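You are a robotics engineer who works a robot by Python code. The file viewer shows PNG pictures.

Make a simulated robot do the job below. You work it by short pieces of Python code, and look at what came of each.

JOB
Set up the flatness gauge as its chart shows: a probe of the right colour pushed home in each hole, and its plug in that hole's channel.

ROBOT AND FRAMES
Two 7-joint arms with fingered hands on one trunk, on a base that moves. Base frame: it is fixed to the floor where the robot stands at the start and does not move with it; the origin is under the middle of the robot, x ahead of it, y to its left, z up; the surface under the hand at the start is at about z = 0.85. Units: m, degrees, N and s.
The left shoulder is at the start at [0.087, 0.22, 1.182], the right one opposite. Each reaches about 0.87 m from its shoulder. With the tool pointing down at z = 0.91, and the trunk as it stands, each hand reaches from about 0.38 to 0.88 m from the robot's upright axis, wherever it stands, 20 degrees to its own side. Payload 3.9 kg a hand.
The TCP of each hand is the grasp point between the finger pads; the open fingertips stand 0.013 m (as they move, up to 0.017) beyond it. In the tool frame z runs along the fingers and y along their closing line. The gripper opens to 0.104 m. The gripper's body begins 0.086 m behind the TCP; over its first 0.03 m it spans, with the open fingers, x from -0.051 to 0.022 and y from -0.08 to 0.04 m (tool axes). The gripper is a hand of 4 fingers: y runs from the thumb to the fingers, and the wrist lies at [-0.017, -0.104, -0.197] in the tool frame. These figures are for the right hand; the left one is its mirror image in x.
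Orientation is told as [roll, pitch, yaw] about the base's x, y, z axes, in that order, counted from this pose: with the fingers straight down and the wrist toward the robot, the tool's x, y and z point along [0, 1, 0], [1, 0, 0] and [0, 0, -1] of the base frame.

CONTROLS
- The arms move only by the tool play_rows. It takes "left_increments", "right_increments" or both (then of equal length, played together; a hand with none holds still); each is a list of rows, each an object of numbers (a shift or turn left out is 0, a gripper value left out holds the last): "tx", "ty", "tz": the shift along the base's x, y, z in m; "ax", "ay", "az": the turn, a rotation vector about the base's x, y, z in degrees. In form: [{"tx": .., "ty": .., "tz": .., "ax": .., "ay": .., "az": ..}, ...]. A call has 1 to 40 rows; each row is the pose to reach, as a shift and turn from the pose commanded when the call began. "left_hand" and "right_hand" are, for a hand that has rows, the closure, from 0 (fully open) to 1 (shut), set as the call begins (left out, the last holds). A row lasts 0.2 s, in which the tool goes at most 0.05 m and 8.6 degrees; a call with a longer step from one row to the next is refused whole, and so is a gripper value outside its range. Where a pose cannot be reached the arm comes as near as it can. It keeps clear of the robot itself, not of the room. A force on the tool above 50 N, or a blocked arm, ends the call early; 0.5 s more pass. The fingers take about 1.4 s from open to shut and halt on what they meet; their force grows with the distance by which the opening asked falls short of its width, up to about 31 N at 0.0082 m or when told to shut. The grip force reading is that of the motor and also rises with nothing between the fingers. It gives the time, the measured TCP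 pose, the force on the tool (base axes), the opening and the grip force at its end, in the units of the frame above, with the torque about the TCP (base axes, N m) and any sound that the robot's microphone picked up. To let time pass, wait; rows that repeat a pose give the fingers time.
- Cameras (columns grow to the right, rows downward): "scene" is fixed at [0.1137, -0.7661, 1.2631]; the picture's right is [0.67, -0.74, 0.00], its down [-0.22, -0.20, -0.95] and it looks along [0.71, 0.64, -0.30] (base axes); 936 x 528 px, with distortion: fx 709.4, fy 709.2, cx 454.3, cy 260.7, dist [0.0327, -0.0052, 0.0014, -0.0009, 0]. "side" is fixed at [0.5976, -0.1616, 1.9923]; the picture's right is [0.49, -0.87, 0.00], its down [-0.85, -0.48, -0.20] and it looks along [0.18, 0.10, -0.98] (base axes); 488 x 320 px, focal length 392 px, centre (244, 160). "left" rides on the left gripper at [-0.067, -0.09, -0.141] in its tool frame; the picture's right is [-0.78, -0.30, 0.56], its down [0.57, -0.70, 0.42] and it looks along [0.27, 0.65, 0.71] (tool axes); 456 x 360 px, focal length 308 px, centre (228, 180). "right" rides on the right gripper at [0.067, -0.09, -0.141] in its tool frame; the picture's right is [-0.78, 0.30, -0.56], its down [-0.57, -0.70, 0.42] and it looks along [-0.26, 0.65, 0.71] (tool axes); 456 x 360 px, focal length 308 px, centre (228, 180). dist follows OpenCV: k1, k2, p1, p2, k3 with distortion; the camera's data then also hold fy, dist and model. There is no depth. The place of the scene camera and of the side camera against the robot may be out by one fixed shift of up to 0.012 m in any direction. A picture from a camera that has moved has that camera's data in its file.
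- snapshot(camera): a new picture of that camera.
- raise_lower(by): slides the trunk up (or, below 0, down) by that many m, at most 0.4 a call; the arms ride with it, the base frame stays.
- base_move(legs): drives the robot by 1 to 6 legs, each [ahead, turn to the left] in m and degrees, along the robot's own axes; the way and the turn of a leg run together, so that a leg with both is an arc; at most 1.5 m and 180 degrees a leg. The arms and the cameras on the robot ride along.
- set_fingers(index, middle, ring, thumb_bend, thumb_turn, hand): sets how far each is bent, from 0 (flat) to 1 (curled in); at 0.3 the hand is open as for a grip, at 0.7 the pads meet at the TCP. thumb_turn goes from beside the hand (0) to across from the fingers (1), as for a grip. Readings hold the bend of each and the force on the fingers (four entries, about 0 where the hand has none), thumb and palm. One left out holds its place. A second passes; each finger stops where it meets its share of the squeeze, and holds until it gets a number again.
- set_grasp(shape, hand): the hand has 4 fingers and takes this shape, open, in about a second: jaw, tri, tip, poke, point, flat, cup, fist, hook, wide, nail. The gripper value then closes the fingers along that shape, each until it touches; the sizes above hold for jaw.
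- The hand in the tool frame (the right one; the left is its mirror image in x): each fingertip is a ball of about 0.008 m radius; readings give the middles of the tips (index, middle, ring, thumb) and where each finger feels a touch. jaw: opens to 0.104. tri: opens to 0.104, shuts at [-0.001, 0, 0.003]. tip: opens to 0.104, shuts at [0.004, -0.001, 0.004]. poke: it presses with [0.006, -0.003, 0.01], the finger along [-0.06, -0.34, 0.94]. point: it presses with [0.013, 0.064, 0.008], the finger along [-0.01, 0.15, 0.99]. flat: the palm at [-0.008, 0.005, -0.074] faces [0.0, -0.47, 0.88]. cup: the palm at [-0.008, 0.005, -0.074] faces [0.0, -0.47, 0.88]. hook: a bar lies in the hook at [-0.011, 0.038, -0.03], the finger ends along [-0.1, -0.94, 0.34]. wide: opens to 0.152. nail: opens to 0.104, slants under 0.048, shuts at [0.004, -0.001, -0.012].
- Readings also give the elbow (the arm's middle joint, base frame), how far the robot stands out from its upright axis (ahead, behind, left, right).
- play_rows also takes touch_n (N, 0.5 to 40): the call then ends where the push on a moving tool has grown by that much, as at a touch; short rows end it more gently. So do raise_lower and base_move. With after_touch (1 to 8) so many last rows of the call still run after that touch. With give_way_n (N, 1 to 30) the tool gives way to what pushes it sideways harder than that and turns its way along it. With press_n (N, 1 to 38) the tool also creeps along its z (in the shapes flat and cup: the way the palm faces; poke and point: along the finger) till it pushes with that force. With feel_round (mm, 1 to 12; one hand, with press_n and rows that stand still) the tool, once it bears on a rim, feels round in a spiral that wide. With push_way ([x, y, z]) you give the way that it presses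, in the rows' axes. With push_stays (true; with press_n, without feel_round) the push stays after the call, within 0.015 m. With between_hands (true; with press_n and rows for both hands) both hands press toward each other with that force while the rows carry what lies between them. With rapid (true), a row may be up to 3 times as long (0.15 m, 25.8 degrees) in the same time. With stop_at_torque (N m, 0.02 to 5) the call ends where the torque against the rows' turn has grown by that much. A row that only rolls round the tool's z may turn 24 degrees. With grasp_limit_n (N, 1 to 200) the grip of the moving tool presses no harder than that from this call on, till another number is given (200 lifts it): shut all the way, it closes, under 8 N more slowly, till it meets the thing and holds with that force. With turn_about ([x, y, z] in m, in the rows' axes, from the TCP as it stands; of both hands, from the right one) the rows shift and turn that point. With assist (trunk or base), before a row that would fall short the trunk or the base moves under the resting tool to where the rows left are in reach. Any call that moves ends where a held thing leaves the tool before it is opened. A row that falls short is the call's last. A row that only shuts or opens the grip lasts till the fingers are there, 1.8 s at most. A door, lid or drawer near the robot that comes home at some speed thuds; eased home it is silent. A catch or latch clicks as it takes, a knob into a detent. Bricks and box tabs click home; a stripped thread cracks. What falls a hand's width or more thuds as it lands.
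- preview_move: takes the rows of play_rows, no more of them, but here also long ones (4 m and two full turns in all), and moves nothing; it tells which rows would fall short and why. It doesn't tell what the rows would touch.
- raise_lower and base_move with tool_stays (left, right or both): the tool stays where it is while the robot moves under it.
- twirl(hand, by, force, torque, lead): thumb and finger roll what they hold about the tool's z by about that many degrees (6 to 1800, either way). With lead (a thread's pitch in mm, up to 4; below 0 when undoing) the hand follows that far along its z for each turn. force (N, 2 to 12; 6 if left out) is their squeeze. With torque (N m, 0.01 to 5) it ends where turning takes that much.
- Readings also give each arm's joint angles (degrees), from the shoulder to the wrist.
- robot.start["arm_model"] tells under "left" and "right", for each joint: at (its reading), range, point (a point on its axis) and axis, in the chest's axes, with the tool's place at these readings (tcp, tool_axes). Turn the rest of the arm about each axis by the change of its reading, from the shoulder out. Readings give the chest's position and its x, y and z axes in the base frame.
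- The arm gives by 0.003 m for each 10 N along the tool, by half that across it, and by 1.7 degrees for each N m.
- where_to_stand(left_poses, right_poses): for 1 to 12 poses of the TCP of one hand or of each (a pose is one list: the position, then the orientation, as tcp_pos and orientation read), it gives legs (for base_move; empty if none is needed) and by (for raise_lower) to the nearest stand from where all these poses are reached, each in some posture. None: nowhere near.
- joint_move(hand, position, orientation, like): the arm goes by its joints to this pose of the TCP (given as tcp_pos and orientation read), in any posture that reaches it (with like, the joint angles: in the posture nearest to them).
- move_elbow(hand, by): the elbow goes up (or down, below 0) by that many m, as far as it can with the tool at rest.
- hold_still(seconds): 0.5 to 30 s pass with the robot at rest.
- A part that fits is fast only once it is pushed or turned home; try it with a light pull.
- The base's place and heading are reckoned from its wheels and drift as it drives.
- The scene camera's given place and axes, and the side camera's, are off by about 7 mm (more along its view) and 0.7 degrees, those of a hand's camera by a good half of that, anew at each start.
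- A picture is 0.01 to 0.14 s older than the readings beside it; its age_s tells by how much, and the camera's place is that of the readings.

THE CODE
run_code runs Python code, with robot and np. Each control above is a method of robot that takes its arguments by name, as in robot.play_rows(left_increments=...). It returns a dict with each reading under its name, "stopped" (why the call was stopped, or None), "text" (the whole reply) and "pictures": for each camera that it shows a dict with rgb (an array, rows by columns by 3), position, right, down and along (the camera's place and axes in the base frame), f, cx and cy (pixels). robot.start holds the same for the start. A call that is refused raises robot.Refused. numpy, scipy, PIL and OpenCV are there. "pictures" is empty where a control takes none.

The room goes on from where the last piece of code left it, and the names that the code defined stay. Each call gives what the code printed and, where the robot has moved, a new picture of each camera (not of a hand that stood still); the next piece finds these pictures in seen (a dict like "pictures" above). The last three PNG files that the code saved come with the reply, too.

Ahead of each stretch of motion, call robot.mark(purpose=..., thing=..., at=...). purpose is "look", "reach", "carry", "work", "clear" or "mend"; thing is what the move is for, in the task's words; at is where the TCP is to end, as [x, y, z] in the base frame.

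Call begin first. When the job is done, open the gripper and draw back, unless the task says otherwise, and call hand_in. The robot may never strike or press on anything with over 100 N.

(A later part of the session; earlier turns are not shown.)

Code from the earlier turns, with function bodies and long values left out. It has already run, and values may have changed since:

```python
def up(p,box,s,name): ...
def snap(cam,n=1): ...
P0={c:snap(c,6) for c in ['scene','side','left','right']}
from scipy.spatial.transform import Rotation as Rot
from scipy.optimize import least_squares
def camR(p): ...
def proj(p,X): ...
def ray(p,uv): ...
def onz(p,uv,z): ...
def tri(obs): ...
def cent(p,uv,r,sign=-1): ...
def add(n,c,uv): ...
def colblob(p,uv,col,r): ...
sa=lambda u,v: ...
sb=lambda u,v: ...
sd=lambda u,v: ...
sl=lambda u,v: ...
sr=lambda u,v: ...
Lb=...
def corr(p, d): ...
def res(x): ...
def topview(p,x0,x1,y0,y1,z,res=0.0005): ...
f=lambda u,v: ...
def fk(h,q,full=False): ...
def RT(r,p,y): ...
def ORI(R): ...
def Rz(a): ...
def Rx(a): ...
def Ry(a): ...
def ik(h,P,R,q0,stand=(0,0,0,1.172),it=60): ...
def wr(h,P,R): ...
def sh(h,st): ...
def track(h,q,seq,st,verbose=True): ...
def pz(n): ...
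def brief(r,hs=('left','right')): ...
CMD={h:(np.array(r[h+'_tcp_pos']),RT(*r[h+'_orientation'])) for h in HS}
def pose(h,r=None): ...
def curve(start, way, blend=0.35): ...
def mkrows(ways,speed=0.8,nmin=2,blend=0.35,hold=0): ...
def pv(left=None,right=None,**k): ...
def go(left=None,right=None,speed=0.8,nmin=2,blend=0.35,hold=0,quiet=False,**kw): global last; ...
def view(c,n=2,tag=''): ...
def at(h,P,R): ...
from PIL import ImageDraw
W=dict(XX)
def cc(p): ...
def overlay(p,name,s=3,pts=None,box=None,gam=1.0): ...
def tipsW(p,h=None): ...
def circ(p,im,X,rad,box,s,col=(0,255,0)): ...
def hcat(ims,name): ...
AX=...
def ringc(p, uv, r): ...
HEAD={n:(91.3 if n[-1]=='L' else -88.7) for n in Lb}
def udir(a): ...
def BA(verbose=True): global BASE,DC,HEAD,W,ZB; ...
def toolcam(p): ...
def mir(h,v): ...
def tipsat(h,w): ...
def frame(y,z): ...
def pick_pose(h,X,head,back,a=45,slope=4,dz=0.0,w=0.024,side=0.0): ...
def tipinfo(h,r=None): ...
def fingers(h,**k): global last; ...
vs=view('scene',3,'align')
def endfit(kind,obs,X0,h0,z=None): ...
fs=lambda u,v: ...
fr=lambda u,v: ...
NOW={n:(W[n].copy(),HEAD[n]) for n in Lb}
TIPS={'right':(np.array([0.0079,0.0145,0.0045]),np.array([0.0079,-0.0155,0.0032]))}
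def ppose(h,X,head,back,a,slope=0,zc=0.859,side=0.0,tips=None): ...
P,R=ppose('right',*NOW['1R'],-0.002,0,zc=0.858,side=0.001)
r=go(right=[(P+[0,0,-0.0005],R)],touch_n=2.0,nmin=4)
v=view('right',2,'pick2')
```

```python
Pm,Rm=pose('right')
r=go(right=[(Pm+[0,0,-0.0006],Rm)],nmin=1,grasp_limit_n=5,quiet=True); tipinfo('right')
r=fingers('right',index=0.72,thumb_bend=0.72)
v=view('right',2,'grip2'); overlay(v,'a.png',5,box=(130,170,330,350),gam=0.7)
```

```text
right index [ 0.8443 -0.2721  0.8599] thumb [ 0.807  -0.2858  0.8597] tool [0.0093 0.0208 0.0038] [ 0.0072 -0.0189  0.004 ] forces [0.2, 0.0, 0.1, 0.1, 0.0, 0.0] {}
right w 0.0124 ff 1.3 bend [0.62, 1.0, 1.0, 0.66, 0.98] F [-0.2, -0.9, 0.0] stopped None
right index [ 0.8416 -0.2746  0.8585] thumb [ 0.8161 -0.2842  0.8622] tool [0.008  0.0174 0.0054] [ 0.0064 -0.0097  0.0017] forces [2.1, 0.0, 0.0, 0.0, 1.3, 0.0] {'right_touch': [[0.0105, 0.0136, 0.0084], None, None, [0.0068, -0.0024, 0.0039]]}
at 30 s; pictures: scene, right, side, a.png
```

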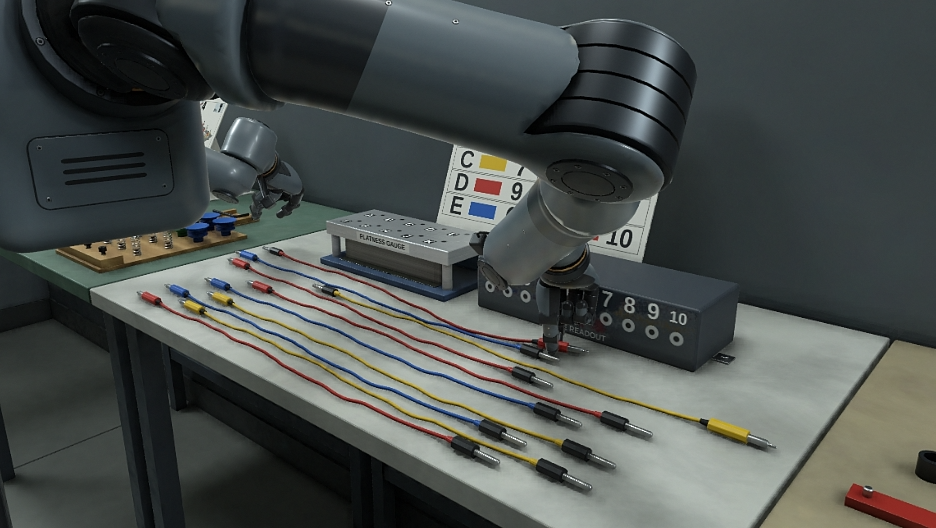

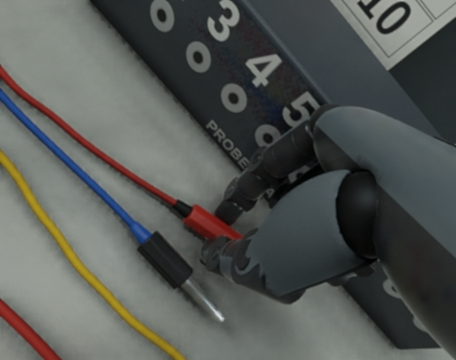

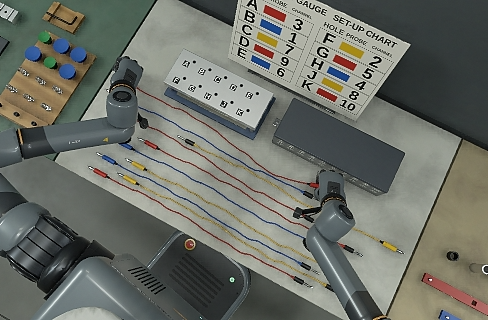

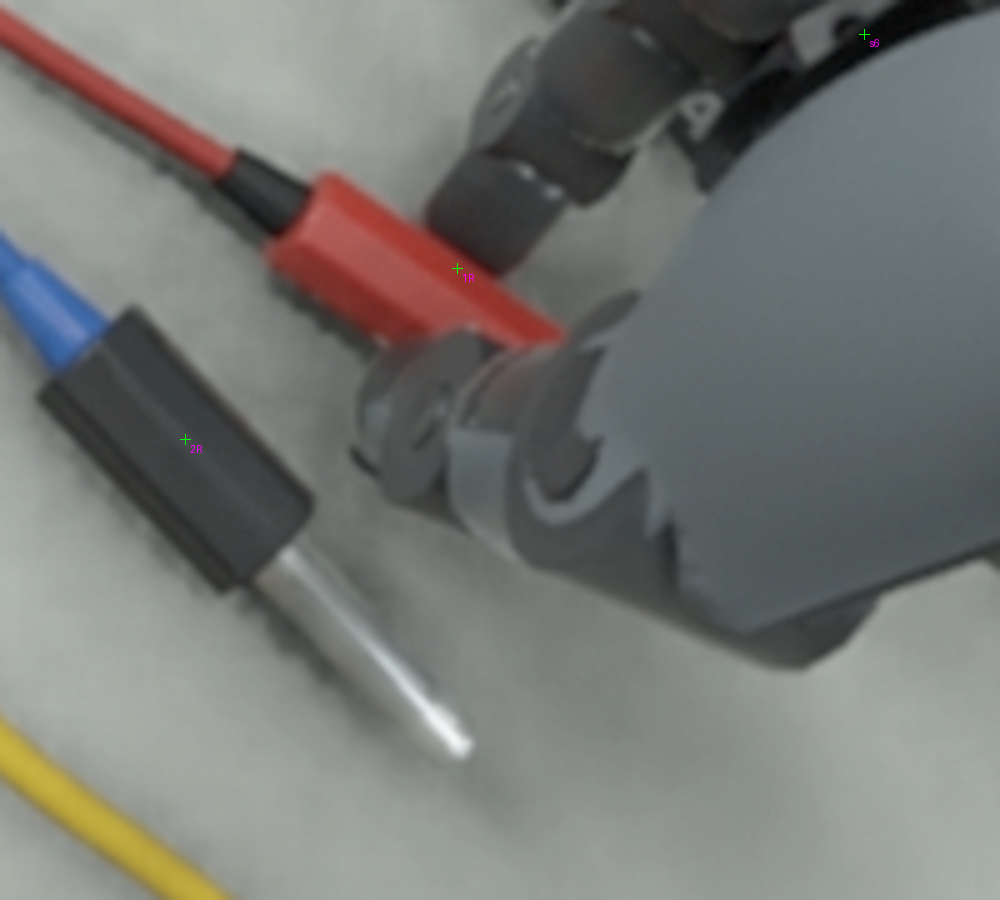

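```python
r=robot.hold_still(seconds=0.5); last=r; brief(r,('right',)); tipinfo('right'); print(r['right_bend'])
```

```text
t 30.3 stopped: None
right tcp [0.8272, -0.2873, 0.8642] [-0.1, 0.0, 17.2] F [-0.3, -0.1, 1.0] T [0.03, -0.05, -0.01] w 0.0117 ff 2.4 q [55.6, 62.9, -88.8, 108.6, 28.7, -35.4, 63.1] elb [0.4864, -0.5387, 1.204]
right index [ 0.8415 -0.2745  0.8588] thumb [ 0.8158 -0.2835  0.8611] tool [0.008  0.0174 0.0054] [ 0.007  -0.0098  0.0031] forces [2.6, 0.0, 0.0, 0.1, 1.6, 0.1] {'right_touch': [[0.0099, 0.0141, 0.0093], None, None, [0.0063, -0.0015, 0.0042]]}
[0.62, 1.0, 1.0, 0.67, 0.97]
at 30 s; pictures: scene, side
```

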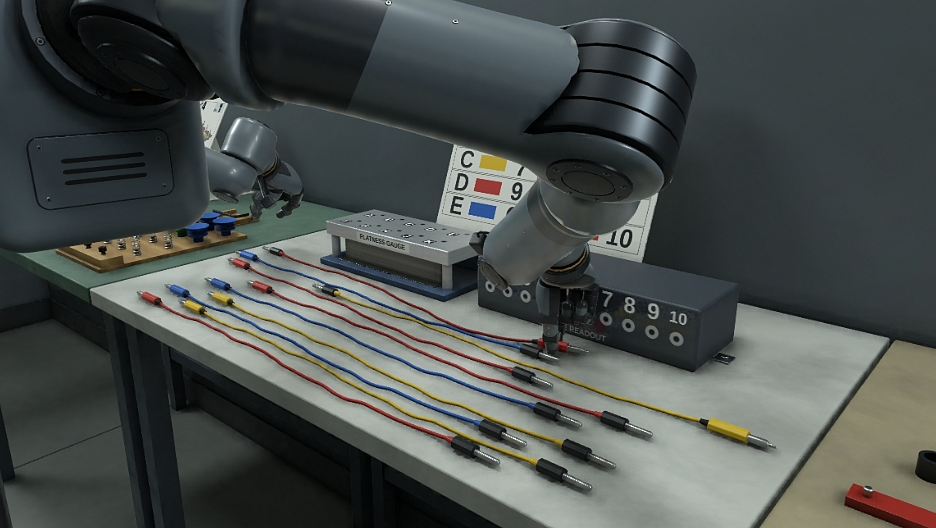

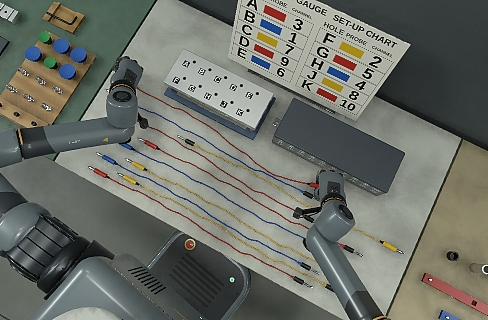

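```python
Pm,Rm=pose('right'); t=np.array(last['right_fingertips']); I,T=t[0],t[3]; M=(I+T)/2; Mw=Pm+Rm@M
off=CMD['right'][0]-Pm; print(off)
way=[]
for a,dz,sl_ in [(15,0.0005,-1),(30,0.0008,-2),(43,0.0007,-3)]:
    R=Rot.from_rotvec(udir(-72.5)*np.radians(-sl_*1.0)).as_matrix()@Rot.from_rotvec(udir(17.5)*np.radians(-a)).as_matrix()@Rm
    P=Mw+[0,0,dz]-R@M; way.append((P,R)); print(P+R@I,P+R@T)
```

```text
[ 0.0015  0.0008 -0.0007]
[ 0.8416 -0.2748  0.8595] [ 0.8157 -0.2832  0.8614]
[ 0.8417 -0.2751  0.86  ] [ 0.8155 -0.2829  0.8615]
[ 0.8418 -0.2754  0.8602] [ 0.8155 -0.2827  0.8611]
at 30 s; pictures: none, as the robot has not moved
```

```python
Pp,Rp=ppose('right',*NOW['1R'],-0.002,0,zc=0.858,side=0.001); print(Pp,ORI(Rp))
CMD['right']=(np.array([Pp[0],Pp[1],0.8638]),Rp)
ERR={'left':[],'right':[]}
def go(left=None,right=None,speed=0.8,nmin=2,blend=0.35,hold=0,quiet=False,**kw):
    global last
    ways={h:w for h,w in (('left',left),('right',right)) if w}
    rows=mkrows(ways,speed,nmin,blend,hold)
    r=robot.play_rows(**rows,**kw); last=r
    for h,w in ways.items():
        Pm,Rm=pose(h,r)
        if 'feel_round' in kw or 'give_way_n' in kw: CMD[h]=(Pm,Rm)
        elif 'press_n' in kw:
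            d=np.array(kw['push_way'],float); d/=np.linalg.norm(d); P=np.array(w[-1][0],float); CMD[h]=(P+d*((Pm-P)@d),w[-1][1])
        elif r['stopped']:
            s,A=curve(CMD[h],w,blend); s2=np.linspace(0,s[-1],400); B=np.array([np.interp(s2,s,A[:,j]) for j in range(7)]).T
            i=np.argmin(np.linalg.norm(B[:,:3]-Pm,axis=1)+0.05*(Rot.from_quat(B[:,3:])*Rot.from_matrix(Rm).inv()).magnitude())
            CMD[h]=(B[i,:3],Rot.from_quat(B[i,3:]).as_matrix()) if 'row\'s line' in str(r['stopped']) else (Pm,Rm)
        else:
            CMD[h]=(np.array(w[-1][0],float),w[-1][1]); ERR[h].append(np.r_[Pm-CMD[h][0],np.degrees(Rot.from_matrix(Rm@CMD[h][1].T).as_rotvec())])
    if not quiet: brief(r,tuple(ways))
    return r
def brief(r,hs=('left','right')):
    print('t',r.get('time_s'),'stopped:',r['stopped'])
    for h in hs:
        print(h,'tcp',r[h+'_tcp_pos'],r[h+'_orientation'],'F',r[h+'_wrist_force'],'T',r[h+'_wrist_torque'],'w',r[h+'_grip_width'],'ff',r[h+'_finger_force'],'q',np.round(r[h+'_joint angles']).astype(int).tolist())
    ex=[l for l in r['text'].split('\n') if not any(l.startswith(k) for k in ('left_','right_','time_s','trunk travel','robot x','stands out','chest ')) and 'joints allow' not in l and l!=r['stopped']]
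    if ex: print('  |',' / '.join(ex))
robot.mark(purpose='reach',thing='red probe',at=list(way[-1][0]))
r=go(right=way,speed=0.6,blend=0.1); tipinfo('right')
v=view('right',2,'piv'); vs=view('scene',2,'piv'); overlay(v,'a.png',5,box=(130,170,330,350),gam=0.7); overlay(vs,'b.png',8,pts=tipsW(v),box=(490,290,610,370),gam=0.7)
```

```text
[ 0.8291 -0.2879  0.862 ] [ 0.     0.    17.466]
t 31.1 stopped: stopped in row 3 (right hand): the held thing left the tool; the commanded pose is now the measured one
right tcp [0.8263, -0.285, 0.8649] [-2.7, -0.3, 17.2] F [-0.6, 0.6, 0.3] T [0.0, 0.0, 0.01] w 0.0118 ff 1.9 q [55, 62, -88, 109, 26, -38, 64]
right index [ 0.8407 -0.2725  0.8592] thumb [ 0.8144 -0.2811  0.8628] tool [0.008  0.0174 0.0054] [ 0.0073 -0.0102  0.0017] forces [2.4, 0.0, 0.1, 0.0, 1.4, 0.1] {'right_touch': [[0.0095, 0.0142, 0.0097], None, None, [0.007, -0.0012, 0.0038]]}
at 31 s; pictures: scene, side, a.png, b.png
```

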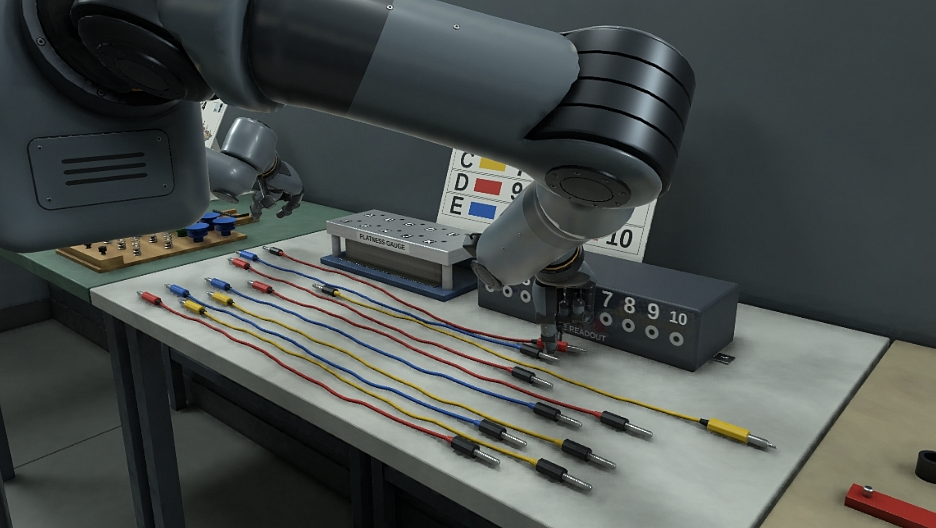

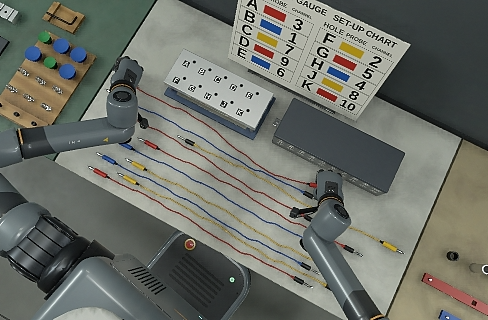

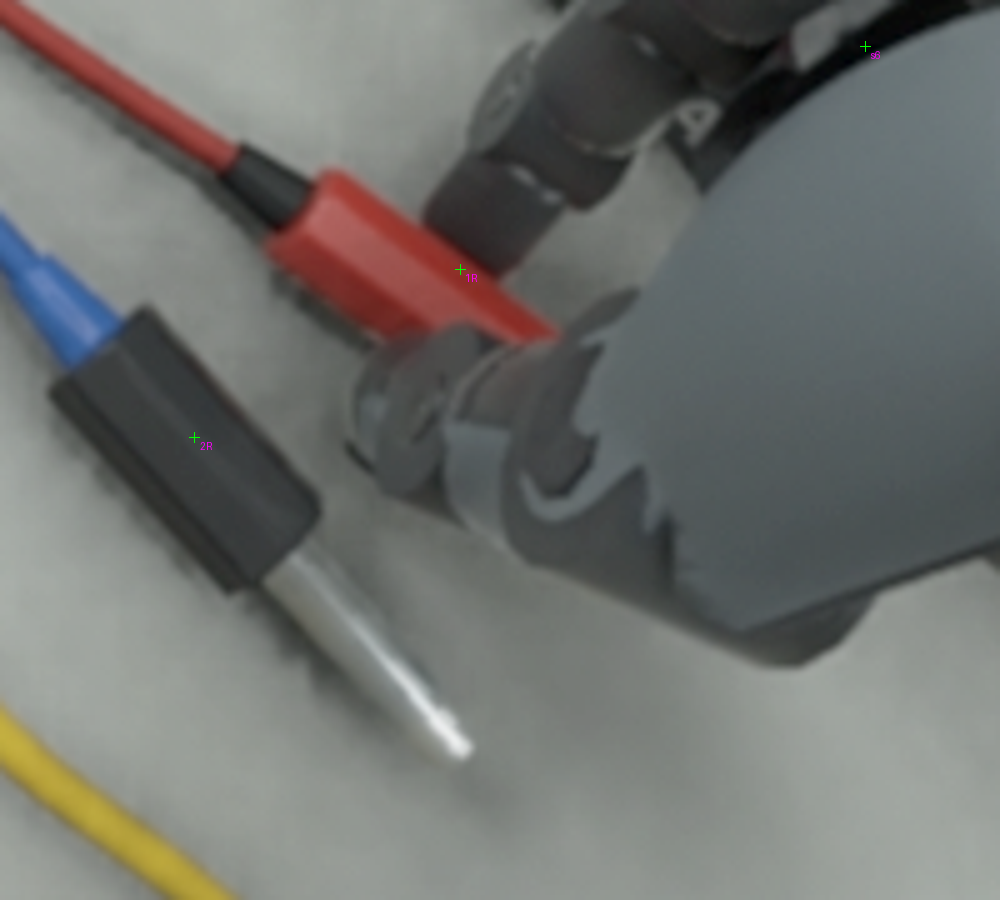

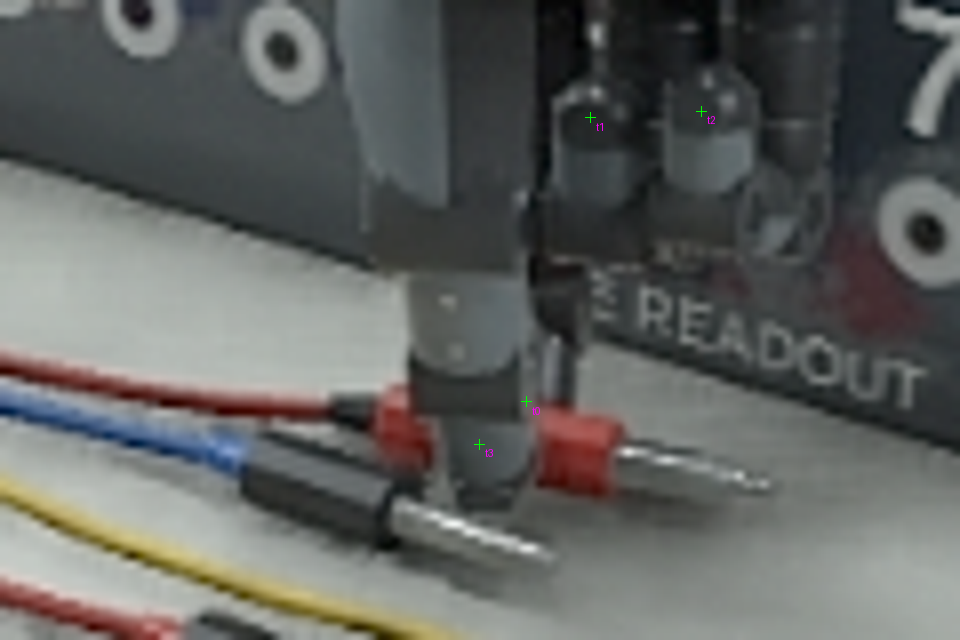

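```python
r=go(right=way,speed=0.6,blend=0.1); tipinfo('right')
v=view('right',2,'piv'); vs=view('scene',2,'piv'); overlay(v,'a.png',5,box=(130,170,330,350),gam=0.7); overlay(vs,'b.png',8,pts=tipsW(v),box=(490,290,610,370),gam=0.7)
```

```text
t 33.5 stopped: None
right tcp [0.8261, -0.2838, 0.8677] [-43.5, -3.5, 17.5] F [1.4, -0.5, 2.5] T [0.03, -0.01, -0.01] w 0.0112 ff 1.7 q [56, 46, -98, 106, -2, -79, 64]
right index [ 0.8426 -0.2764  0.8594] thumb [ 0.8176 -0.2838  0.8605] tool [0.008  0.0174 0.0054] [ 0.0064 -0.0085  0.0031] forces [1.8, 0.0, 0.0, 0.0, 1.5, 0.1] {'right_touch': [[0.0092, 0.0107, 0.0067], None, None, [0.0078, -0.0016, 0.0048]]}
at 33 s; pictures: scene, right, side, a.png, b.png
```

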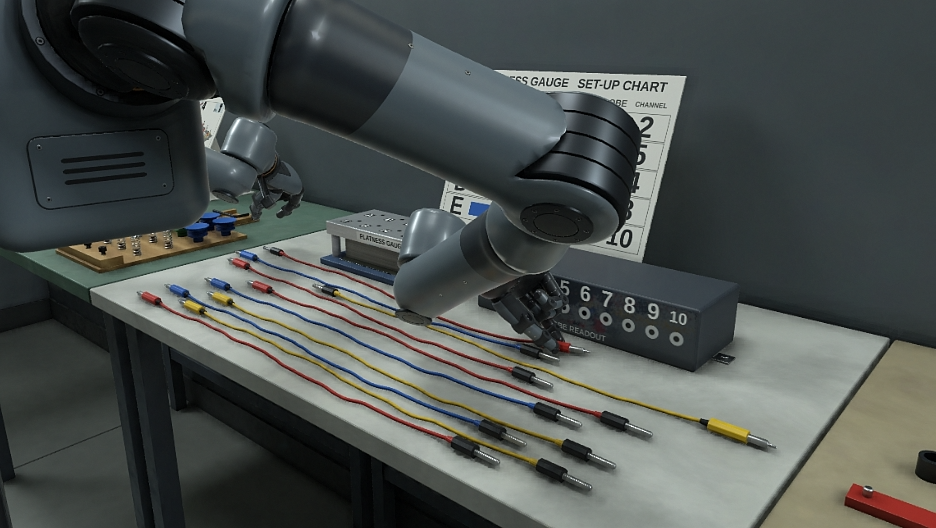

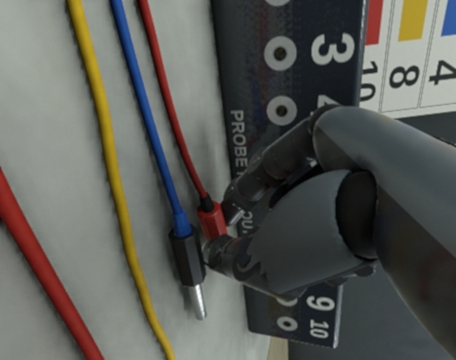

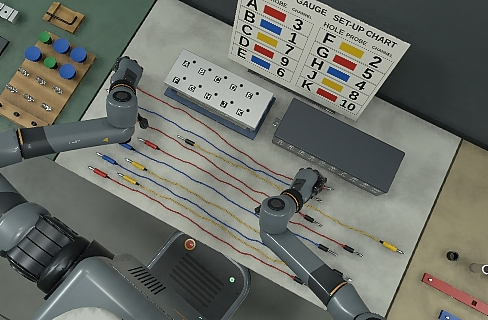

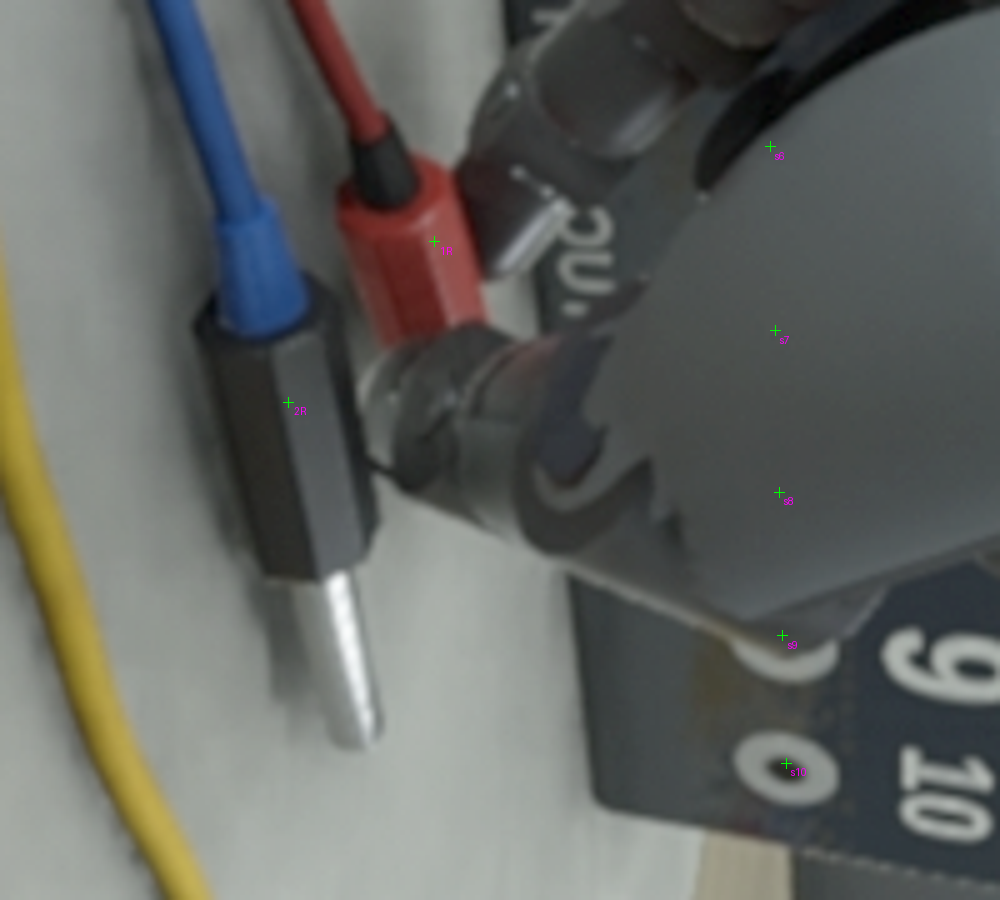

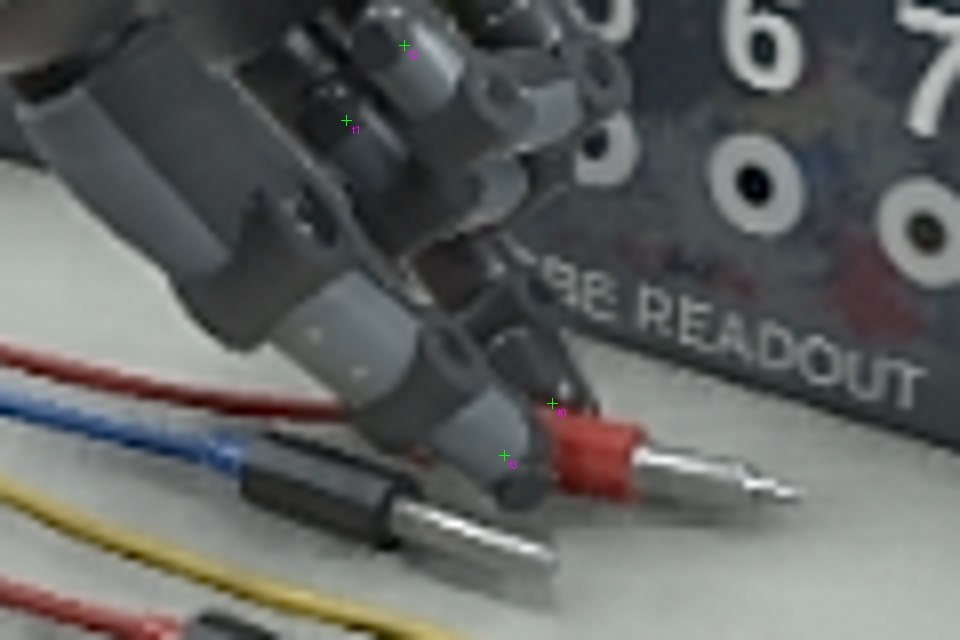

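```python
P,R=CMD['right']
r=go(right=[(P+[0,0,0.001],R)],nmin=1,grasp_limit_n=24,quiet=True); tipinfo('right')
r=fingers('right',index=0.76,thumb_bend=0.76)
v=view('right',2,'sq'); vs=view('scene',2,'sq'); overlay(v,'a.png',5,box=(130,170,330,350),gam=0.7); overlay(vs,'b.png',8,pts=tipsW(v),box=(490,290,610,370),gam=0.7)
```

```text
right index [ 0.8426 -0.2764  0.8597] thumb [ 0.8168 -0.2838  0.8597] tool [0.008  0.0174 0.0054] [ 0.0074 -0.0094  0.0038] forces [1.5, 0.0, 0.1, 0.0, 1.6, 0.0] {'right_touch': [[0.0106, 0.011, 0.0066], None, None, [0.0102, -0.0024, 0.0063]]}
right w 0.0083 ff 9.8 bend [0.61, 1.0, 1.0, 0.73, 0.98] F [0.4, -0.3, 0.4] stopped None
right index [ 0.8436 -0.2759  0.8599] thumb [ 0.8196 -0.2804  0.8611] tool [0.0078 0.0186 0.0052] [ 0.0081 -0.0055  0.0013] forces [10.1, 0.0, 0.0, 0.1, 9.9, 0.0] {'right_touch': [[0.0083, 0.0139, 0.0049], None, None, [0.0093, 0.0002, 0.0039]]}
at 35 s; pictures: scene, side, a.png, b.png
```

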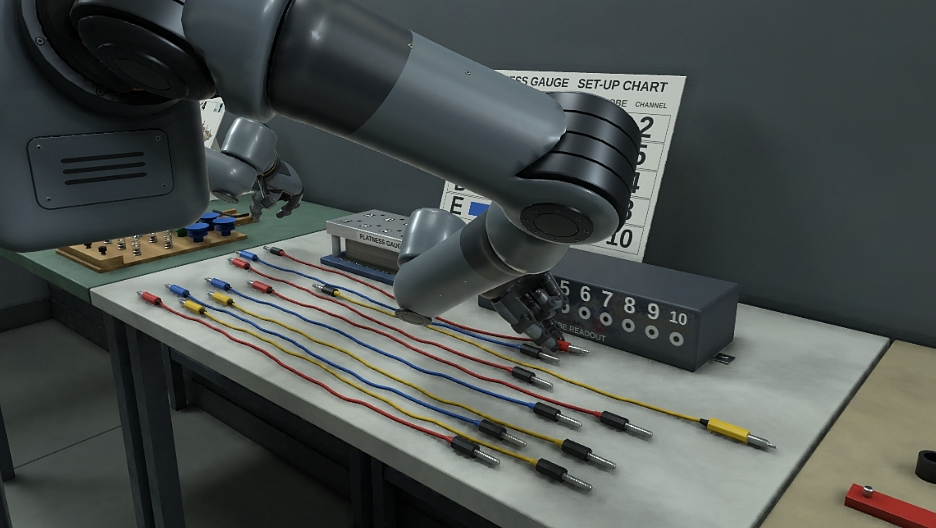

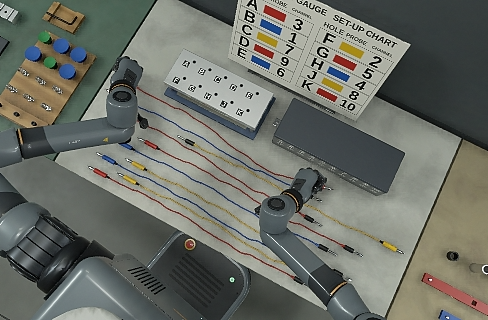

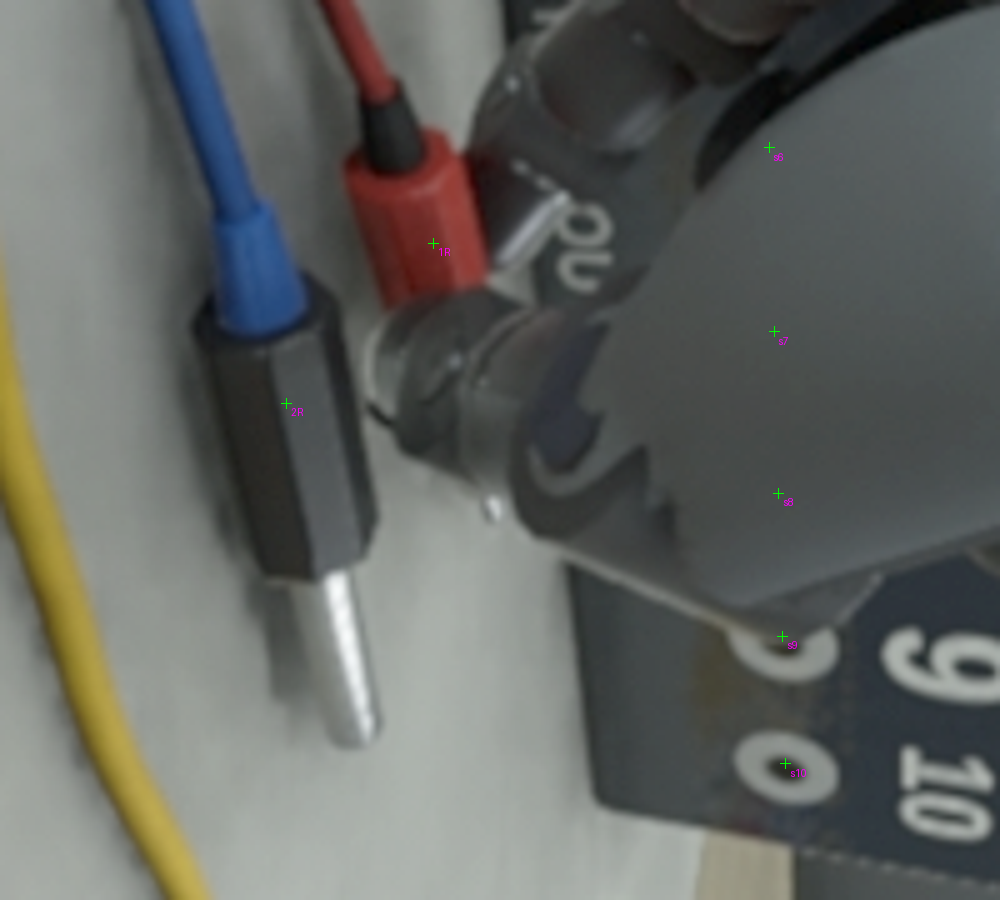

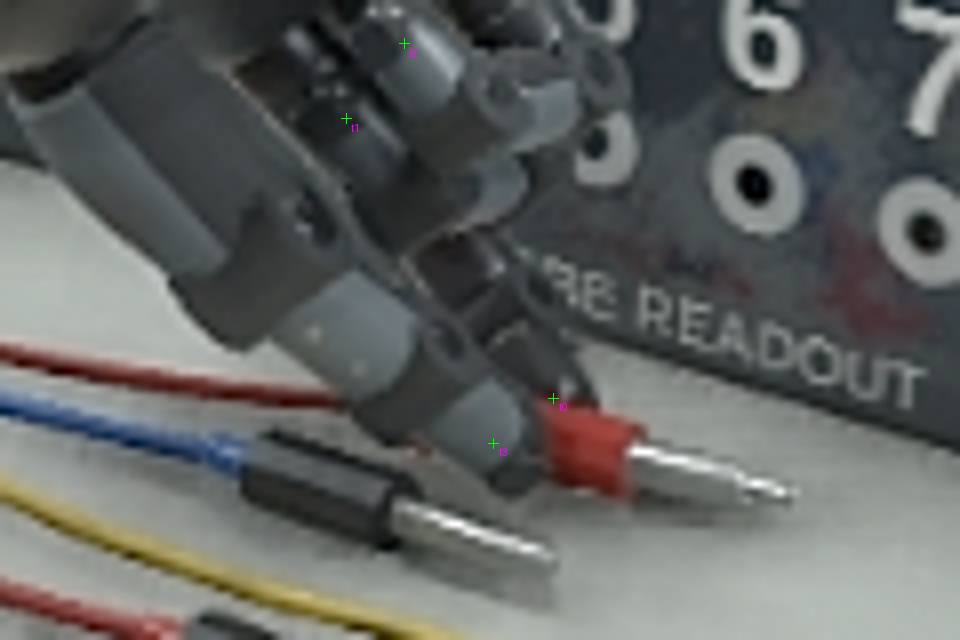

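```python
r=fingers('left',index=0.612,thumb_bend=0.625,thumb_turn=0.945,middle=1.0,ring=1.0)
TIPS={'right':(np.array([0.008,0.0145,0.005]),np.array([0.0075,-0.0150,0.0035])),'left':(np.array([-0.008,0.0145,0.005]),np.array([-0.0075,-0.0150,0.0035]))}
P,R=ppose('left',W['1L'],90.5,0.005,45,slope=0.5,zc=0.8605); print(P,ORI(R))
robot.mark(purpose='reach',thing='plug of the red probe',at=list(P))
r=go(left=[(P+[0,0,0.03],R),(P+[0,0,0.008],R)],speed=0.5); tipinfo('left')
v=view('left',2,'pre1'); overlay(v,'a.png',5,pts={**W,**tipsW(v)},box=(126,170,326,350),gam=0.7)
```

```text
left w 0.0246 ff 0.0 bend [0.61, 1.0, 1.0, 0.61, 0.96] F [-0.6, 0.3, 1.0] stopped None
left index [0.8448 0.3721 0.9274] thumb [0.8056 0.3734 0.9288] tool [-0.0083  0.019   0.0036] [-0.0062 -0.0202  0.0034] forces [0.1, 0.0, 0.0, 0.0, 0.0, 0.0] {}
[0.8303 0.3737 0.869 ] [44.9962 -2.2446 -0.8714]
t 37.2 stopped: None
left tcp [0.8314, 0.3726, 0.8769] [44.9, -2.3, -0.7] F [0.1, 0.2, 0.1] T [-0.03, -0.01, -0.01] w 0.0245 ff 0.1 q [-10, 71, -31, 110, -9, -68, 54]
left index [0.8506 0.3692 0.8698] thumb [0.8115 0.3709 0.8693] tool [-0.0078  0.0189  0.0034] [-0.0062 -0.0202  0.0034] forces [0.1, 0.0, 0.1, 0.0, 0.1, 0.0] {}
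at 37 s; pictures: scene, left, side, a.png
```

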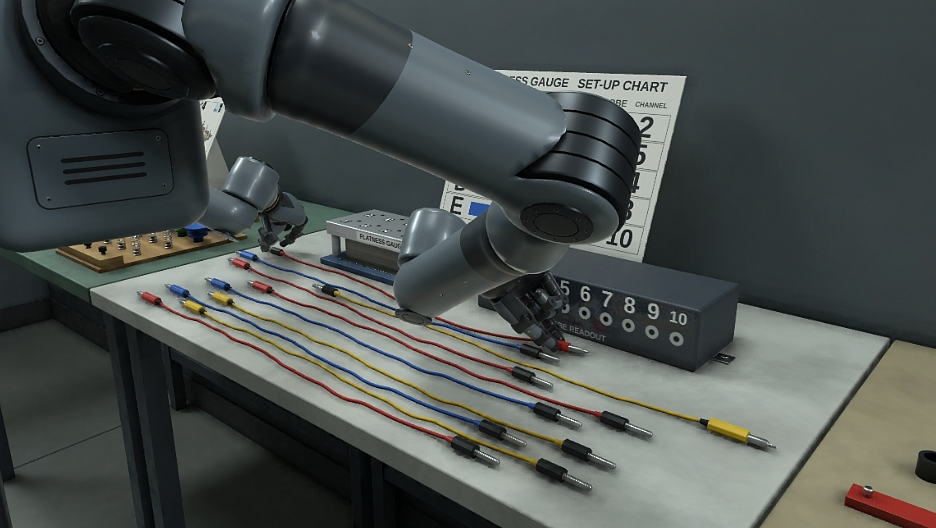

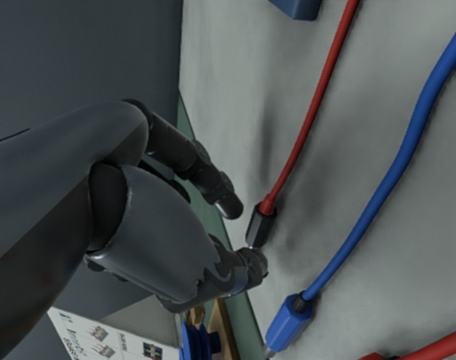

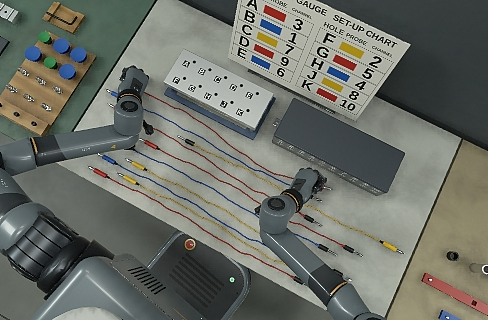

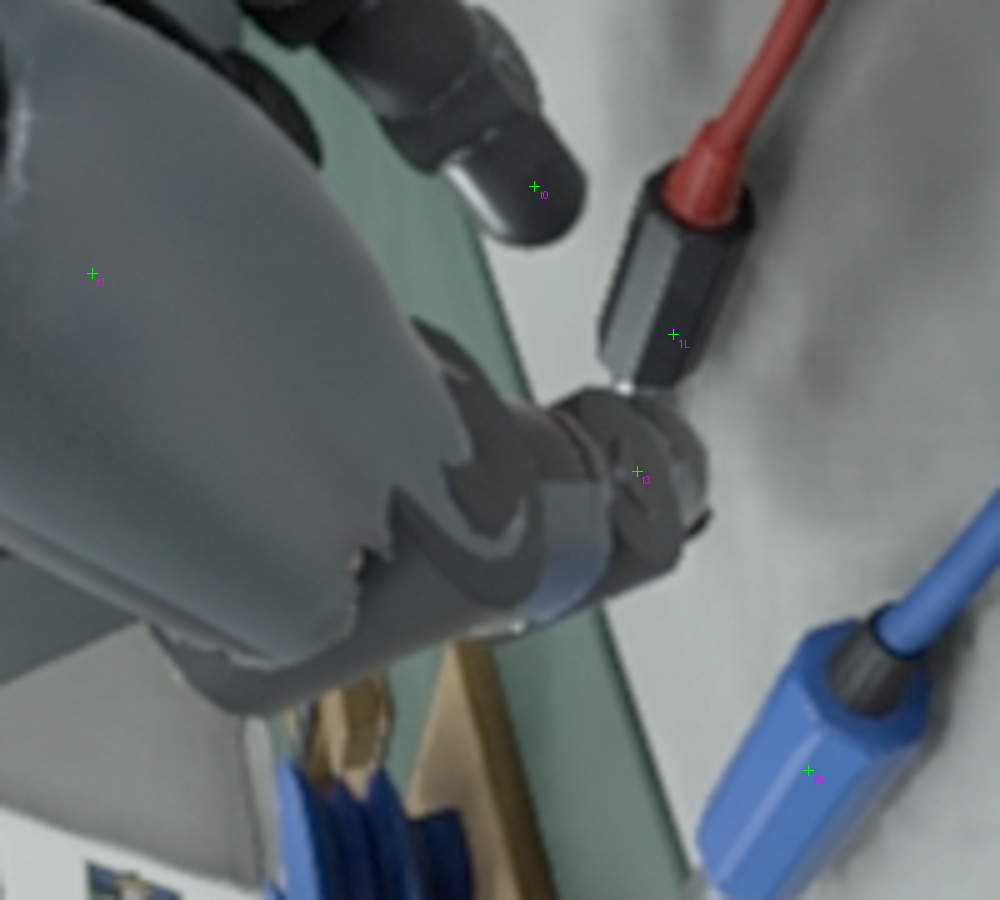

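```python
fl=lambda u,v,box=(126,170),s=5:(box[0]+u/s,box[1]+v/s)
def wire(p,im,kind,X,d,box,s,upv=(0,0,1.),col=(0,255,0),tool=False):
    q=toolcam(p) if tool else cc(p); d=np.array(d,float); d/=np.linalg.norm(d); a=np.cross(d,upv); a/=np.linalg.norm(a); b=np.cross(a,d)
    A=AX[kind]; dr=ImageDraw.Draw(im)
    def ring(sx,rad,n): 
        uv=(proj(q,np.array([X+d*sx+rad*(np.cos(t)*a+np.sin(t)*b) for t in np.arange(n+1)*2*np.pi/n]))-box[:2])*s; dr.line([tuple(z) for z in uv],fill=col)
    ring(A['rear'],0.0073,6); ring(A['front'],0.0073,6); ring(A['boot'],0.0028,12); ring(A['tip'],0.0015 if kind=='probe' else 0.003,12)
    if kind=='probe': ring(A['front']+0.019,0.004,12)
NOW['1L']=endfit('plug',[(v,'rear',fl(703,203)),(v,'boot',fl(727,133)),(v,'front',fl(646,350))],W['1L'],90)
print(endfit('probe',[(v,'rear',fl(866,685)),(v,'boot',fl(900,630))],W['2L'],90),W['2L'])
box=(126,170,326,350); im=overlay(v,None,5,pts={},box=box,gam=0.7); wire(v,im,'plug',NOW['1L'][0],udir(NOW['1L'][1]),box,5); wire(v,im,'probe',W['2L'],udir(91),box,5); im.save('a.png')
```

```text
plug [ 0.8348  0.3698 91.2244] [-0.  -0.8 -0.5  0.8  0.8 -0.1]
probe [ 0.7823  0.3863 92.9956] [ 0.2 -0.1 -0.2  0.1]
(array([0.7823, 0.3863, 0.8566]), np.float64(92.99562444899745)) [0.7831 0.3859 0.8566]
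at 37 s; pictures: a.png
```

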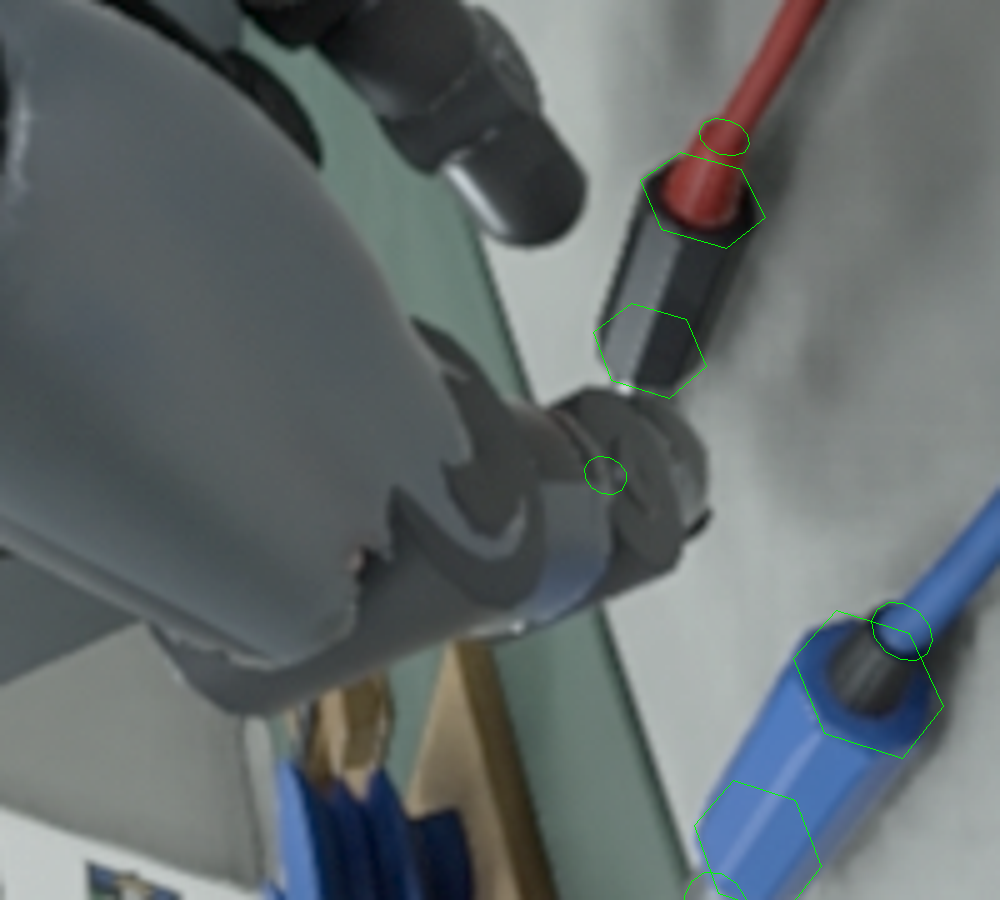

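```python
def wire(p,im,kind,X,d,box,s,upv=(0,0,1.),col=(0,255,0),tool=False):
    q=toolcam(p) if tool else cc(p); d=np.array(d,float); d/=np.linalg.norm(d); a=np.cross(d,upv); a/=np.linalg.norm(a); b=np.cross(a,d)
    A=AX[kind]; dr=ImageDraw.Draw(im)
    def ring(sx,rad,n): 
        uv=(proj(q,np.array([X+d*sx+rad*(np.cos(t)*a+np.sin(t)*b) for t in (np.arange(n+1)+.5)*2*np.pi/n]))-box[:2])*s; dr.line([tuple(z) for z in uv],fill=col)
    ring(A['rear'],0.007,8); ring(A['front'],0.007,8); ring(A['boot'],0.0028,12); ring(A['tip'],0.0015 if kind=='probe' else 0.003,12)
    if kind=='probe': ring(A['front']+0.019,0.004,12)
vs=view('scene',4,'pre1'); box=(250,235,300,270)
im=overlay(vs,None,14,pts={},box=box,gam=0.7); wire(vs,im,'plug',NOW['1L'][0],udir(91),box,14); 
im2=overlay(P0['scene'],None,14,pts={},box=box,gam=0.7); wire(vs,im2,'plug',W['1L'],udir(91),box,14); hcat([im,im2],'a.png')
```

```text
at 37 s; pictures: a.png
```

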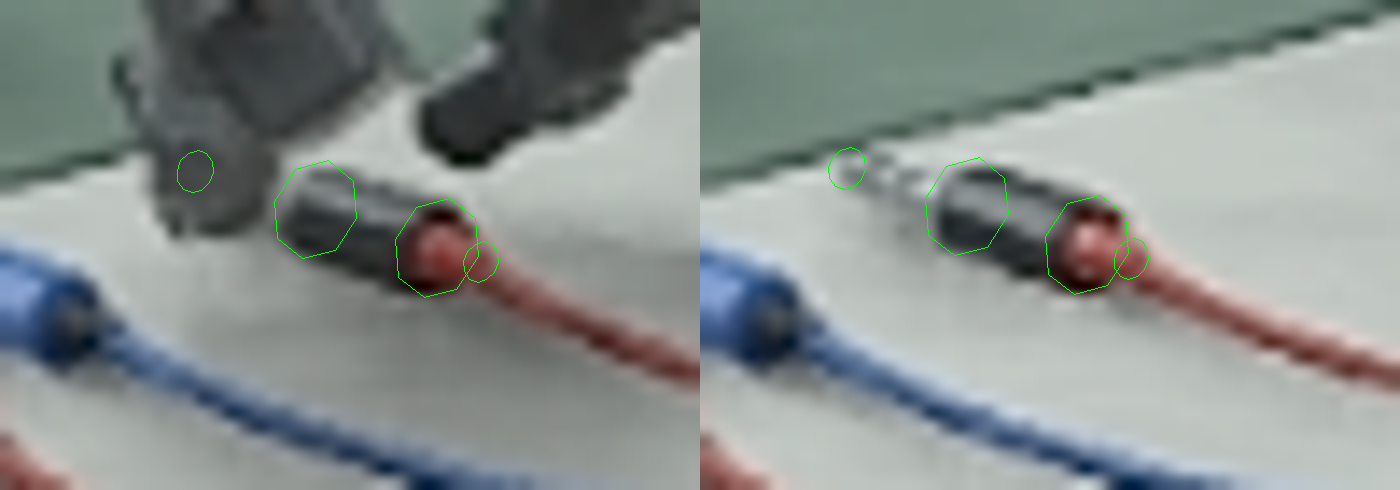

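```python
NOW['1L']=(np.array([0.834,0.369,ZB]),91.0)
TIPS['left']=(np.array([-0.008,0.0145,0.0045]),np.array([-0.0070,-0.0150,0.0035]))
P,R=ppose('left',*NOW['1L'],0.004,45,slope=0.5,zc=0.8605)
robot.mark(purpose='reach',thing='plug of the red probe',at=list(P))
r=go(left=[(P+[0,0,0.005],R),(P,R)],touch_n=2.0,nmin=3,grasp_limit_n=24); tipinfo('left')
r=fingers('left',index=0.76,thumb_bend=0.76)
v=view('left',2,'grip'); box=(156,180,306,330); im=overlay(v,None,5,pts=tipsW(v),box=box,gam=0.7); wire(v,im,'plug',NOW['1L'][0],udir(91),box,5); im.save('a.png')
```

```text
t 38.3 stopped: None
left tcp [0.8317, 0.3664, 0.8691] [44.9, -2.3, 1.0] F [0.2, 0.4, -0.6] T [0.02, -0.03, 0.0] w 0.0245 ff 0.1 q [-8, 68, -32, 108, -9, -71, 53]
left index [0.851  0.3636 0.862 ] thumb [0.8118 0.3641 0.8615] tool [-0.0078  0.0189  0.0034] [-0.0062 -0.0202  0.0034] forces [0.0, 0.1, 0.1, 0.0, 0.1, 0.0] {}
left w 0.0066 ff 12.8 bend [0.64, 1.0, 1.0, 0.73, 0.98] F [-1.3, -0.4, 0.9] stopped None
left index [0.8503 0.3635 0.8638] thumb [0.8286 0.3638 0.8648] tool [-0.0079  0.0173  0.0029] [-0.006  -0.0043  0.0021] forces [12.4, 0.1, 0.1, 0.0, 13.0, 0.1] {'left_touch': [[-0.0102, 0.012, 0.0053], None, None, [-0.0088, -0.0004, 0.0043]]}
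at 39 s; pictures: scene, left, side, a.png
```

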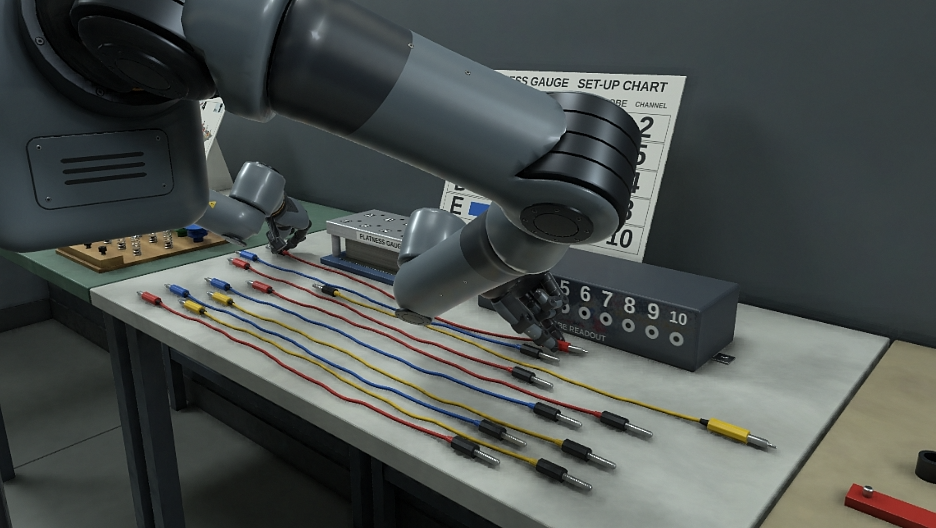

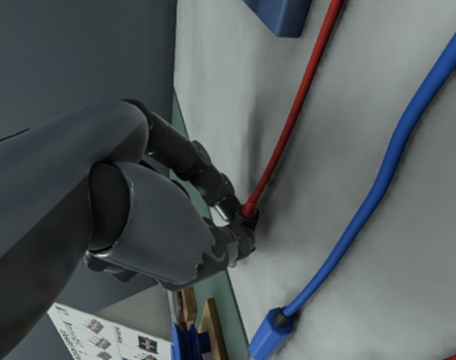

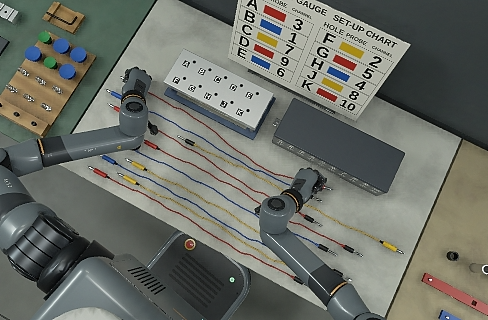

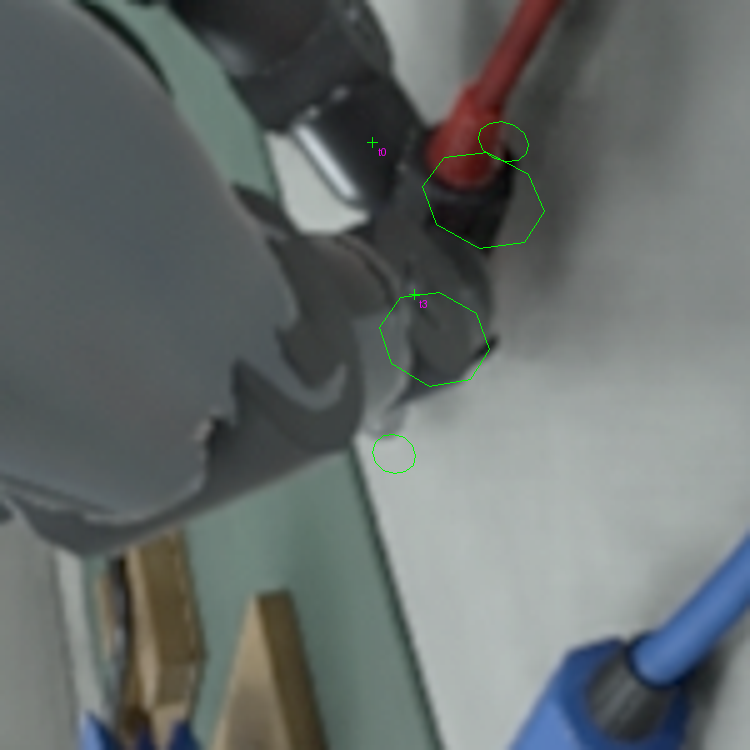

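```python
robot.mark(purpose='mend',thing='plug of the red probe',at=list(CMD['left'][0]+[0,0,-0.002]))
r=fingers('left',index=0.60,thumb_bend=0.645)
P,R=CMD['left']
r=go(left=[(P+[0.003,0,-0.004],R)],touch_n=2.5,nmin=4); tipinfo('left'); print(CMD['left'][0])
v=view('left',2,'regrip'); box=(156,180,306,330); im=overlay(v,None,5,pts=tipsW(v),box=box,gam=0.7); wire(v,im,'plug',NOW['1L'][0],udir(91),box,5); im.save('a.png')
```

```text
left w 0.0276 ff 0.0 bend [0.6, 1.0, 1.0, 0.62, 0.97] F [0.5, -0.1, 0.4] stopped None
left index [0.8542 0.3636 0.8616] thumb [0.8127 0.3652 0.8613] tool [-0.009   0.0213  0.0033] [-0.0064 -0.0201  0.0041] forces [0.1, 0.1, 0.0, 0.1, 0.0, 0.0] {}
t 41.8 stopped: stopped in row 4 (left hand): the force on the tool changed by as much as was asked; the commanded pose now lies on the row's line, as far along as the tool got
left tcp [0.8346, 0.3678, 0.8692] [44.9, -2.2, 1.2] F [-0.1, 0.1, 1.6] T [0.03, 0.05, 0.0] w 0.023 ff 1.0 q [-8, 68, -32, 108, -9, -71, 53]
left index [0.8563 0.3642 0.8613] thumb [0.818  0.3643 0.8607] tool [-0.009   0.0213  0.0033] [-0.0078 -0.017   0.0033] forces [0.0, 0.0, 0.0, 0.0, 1.7, 0.1] {'left_touch': [None, None, None, [-0.013, -0.0199, 0.0138]]}
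[0.8334 0.3675 0.8683]
at 42 s; pictures: scene, left, side, a.png
```

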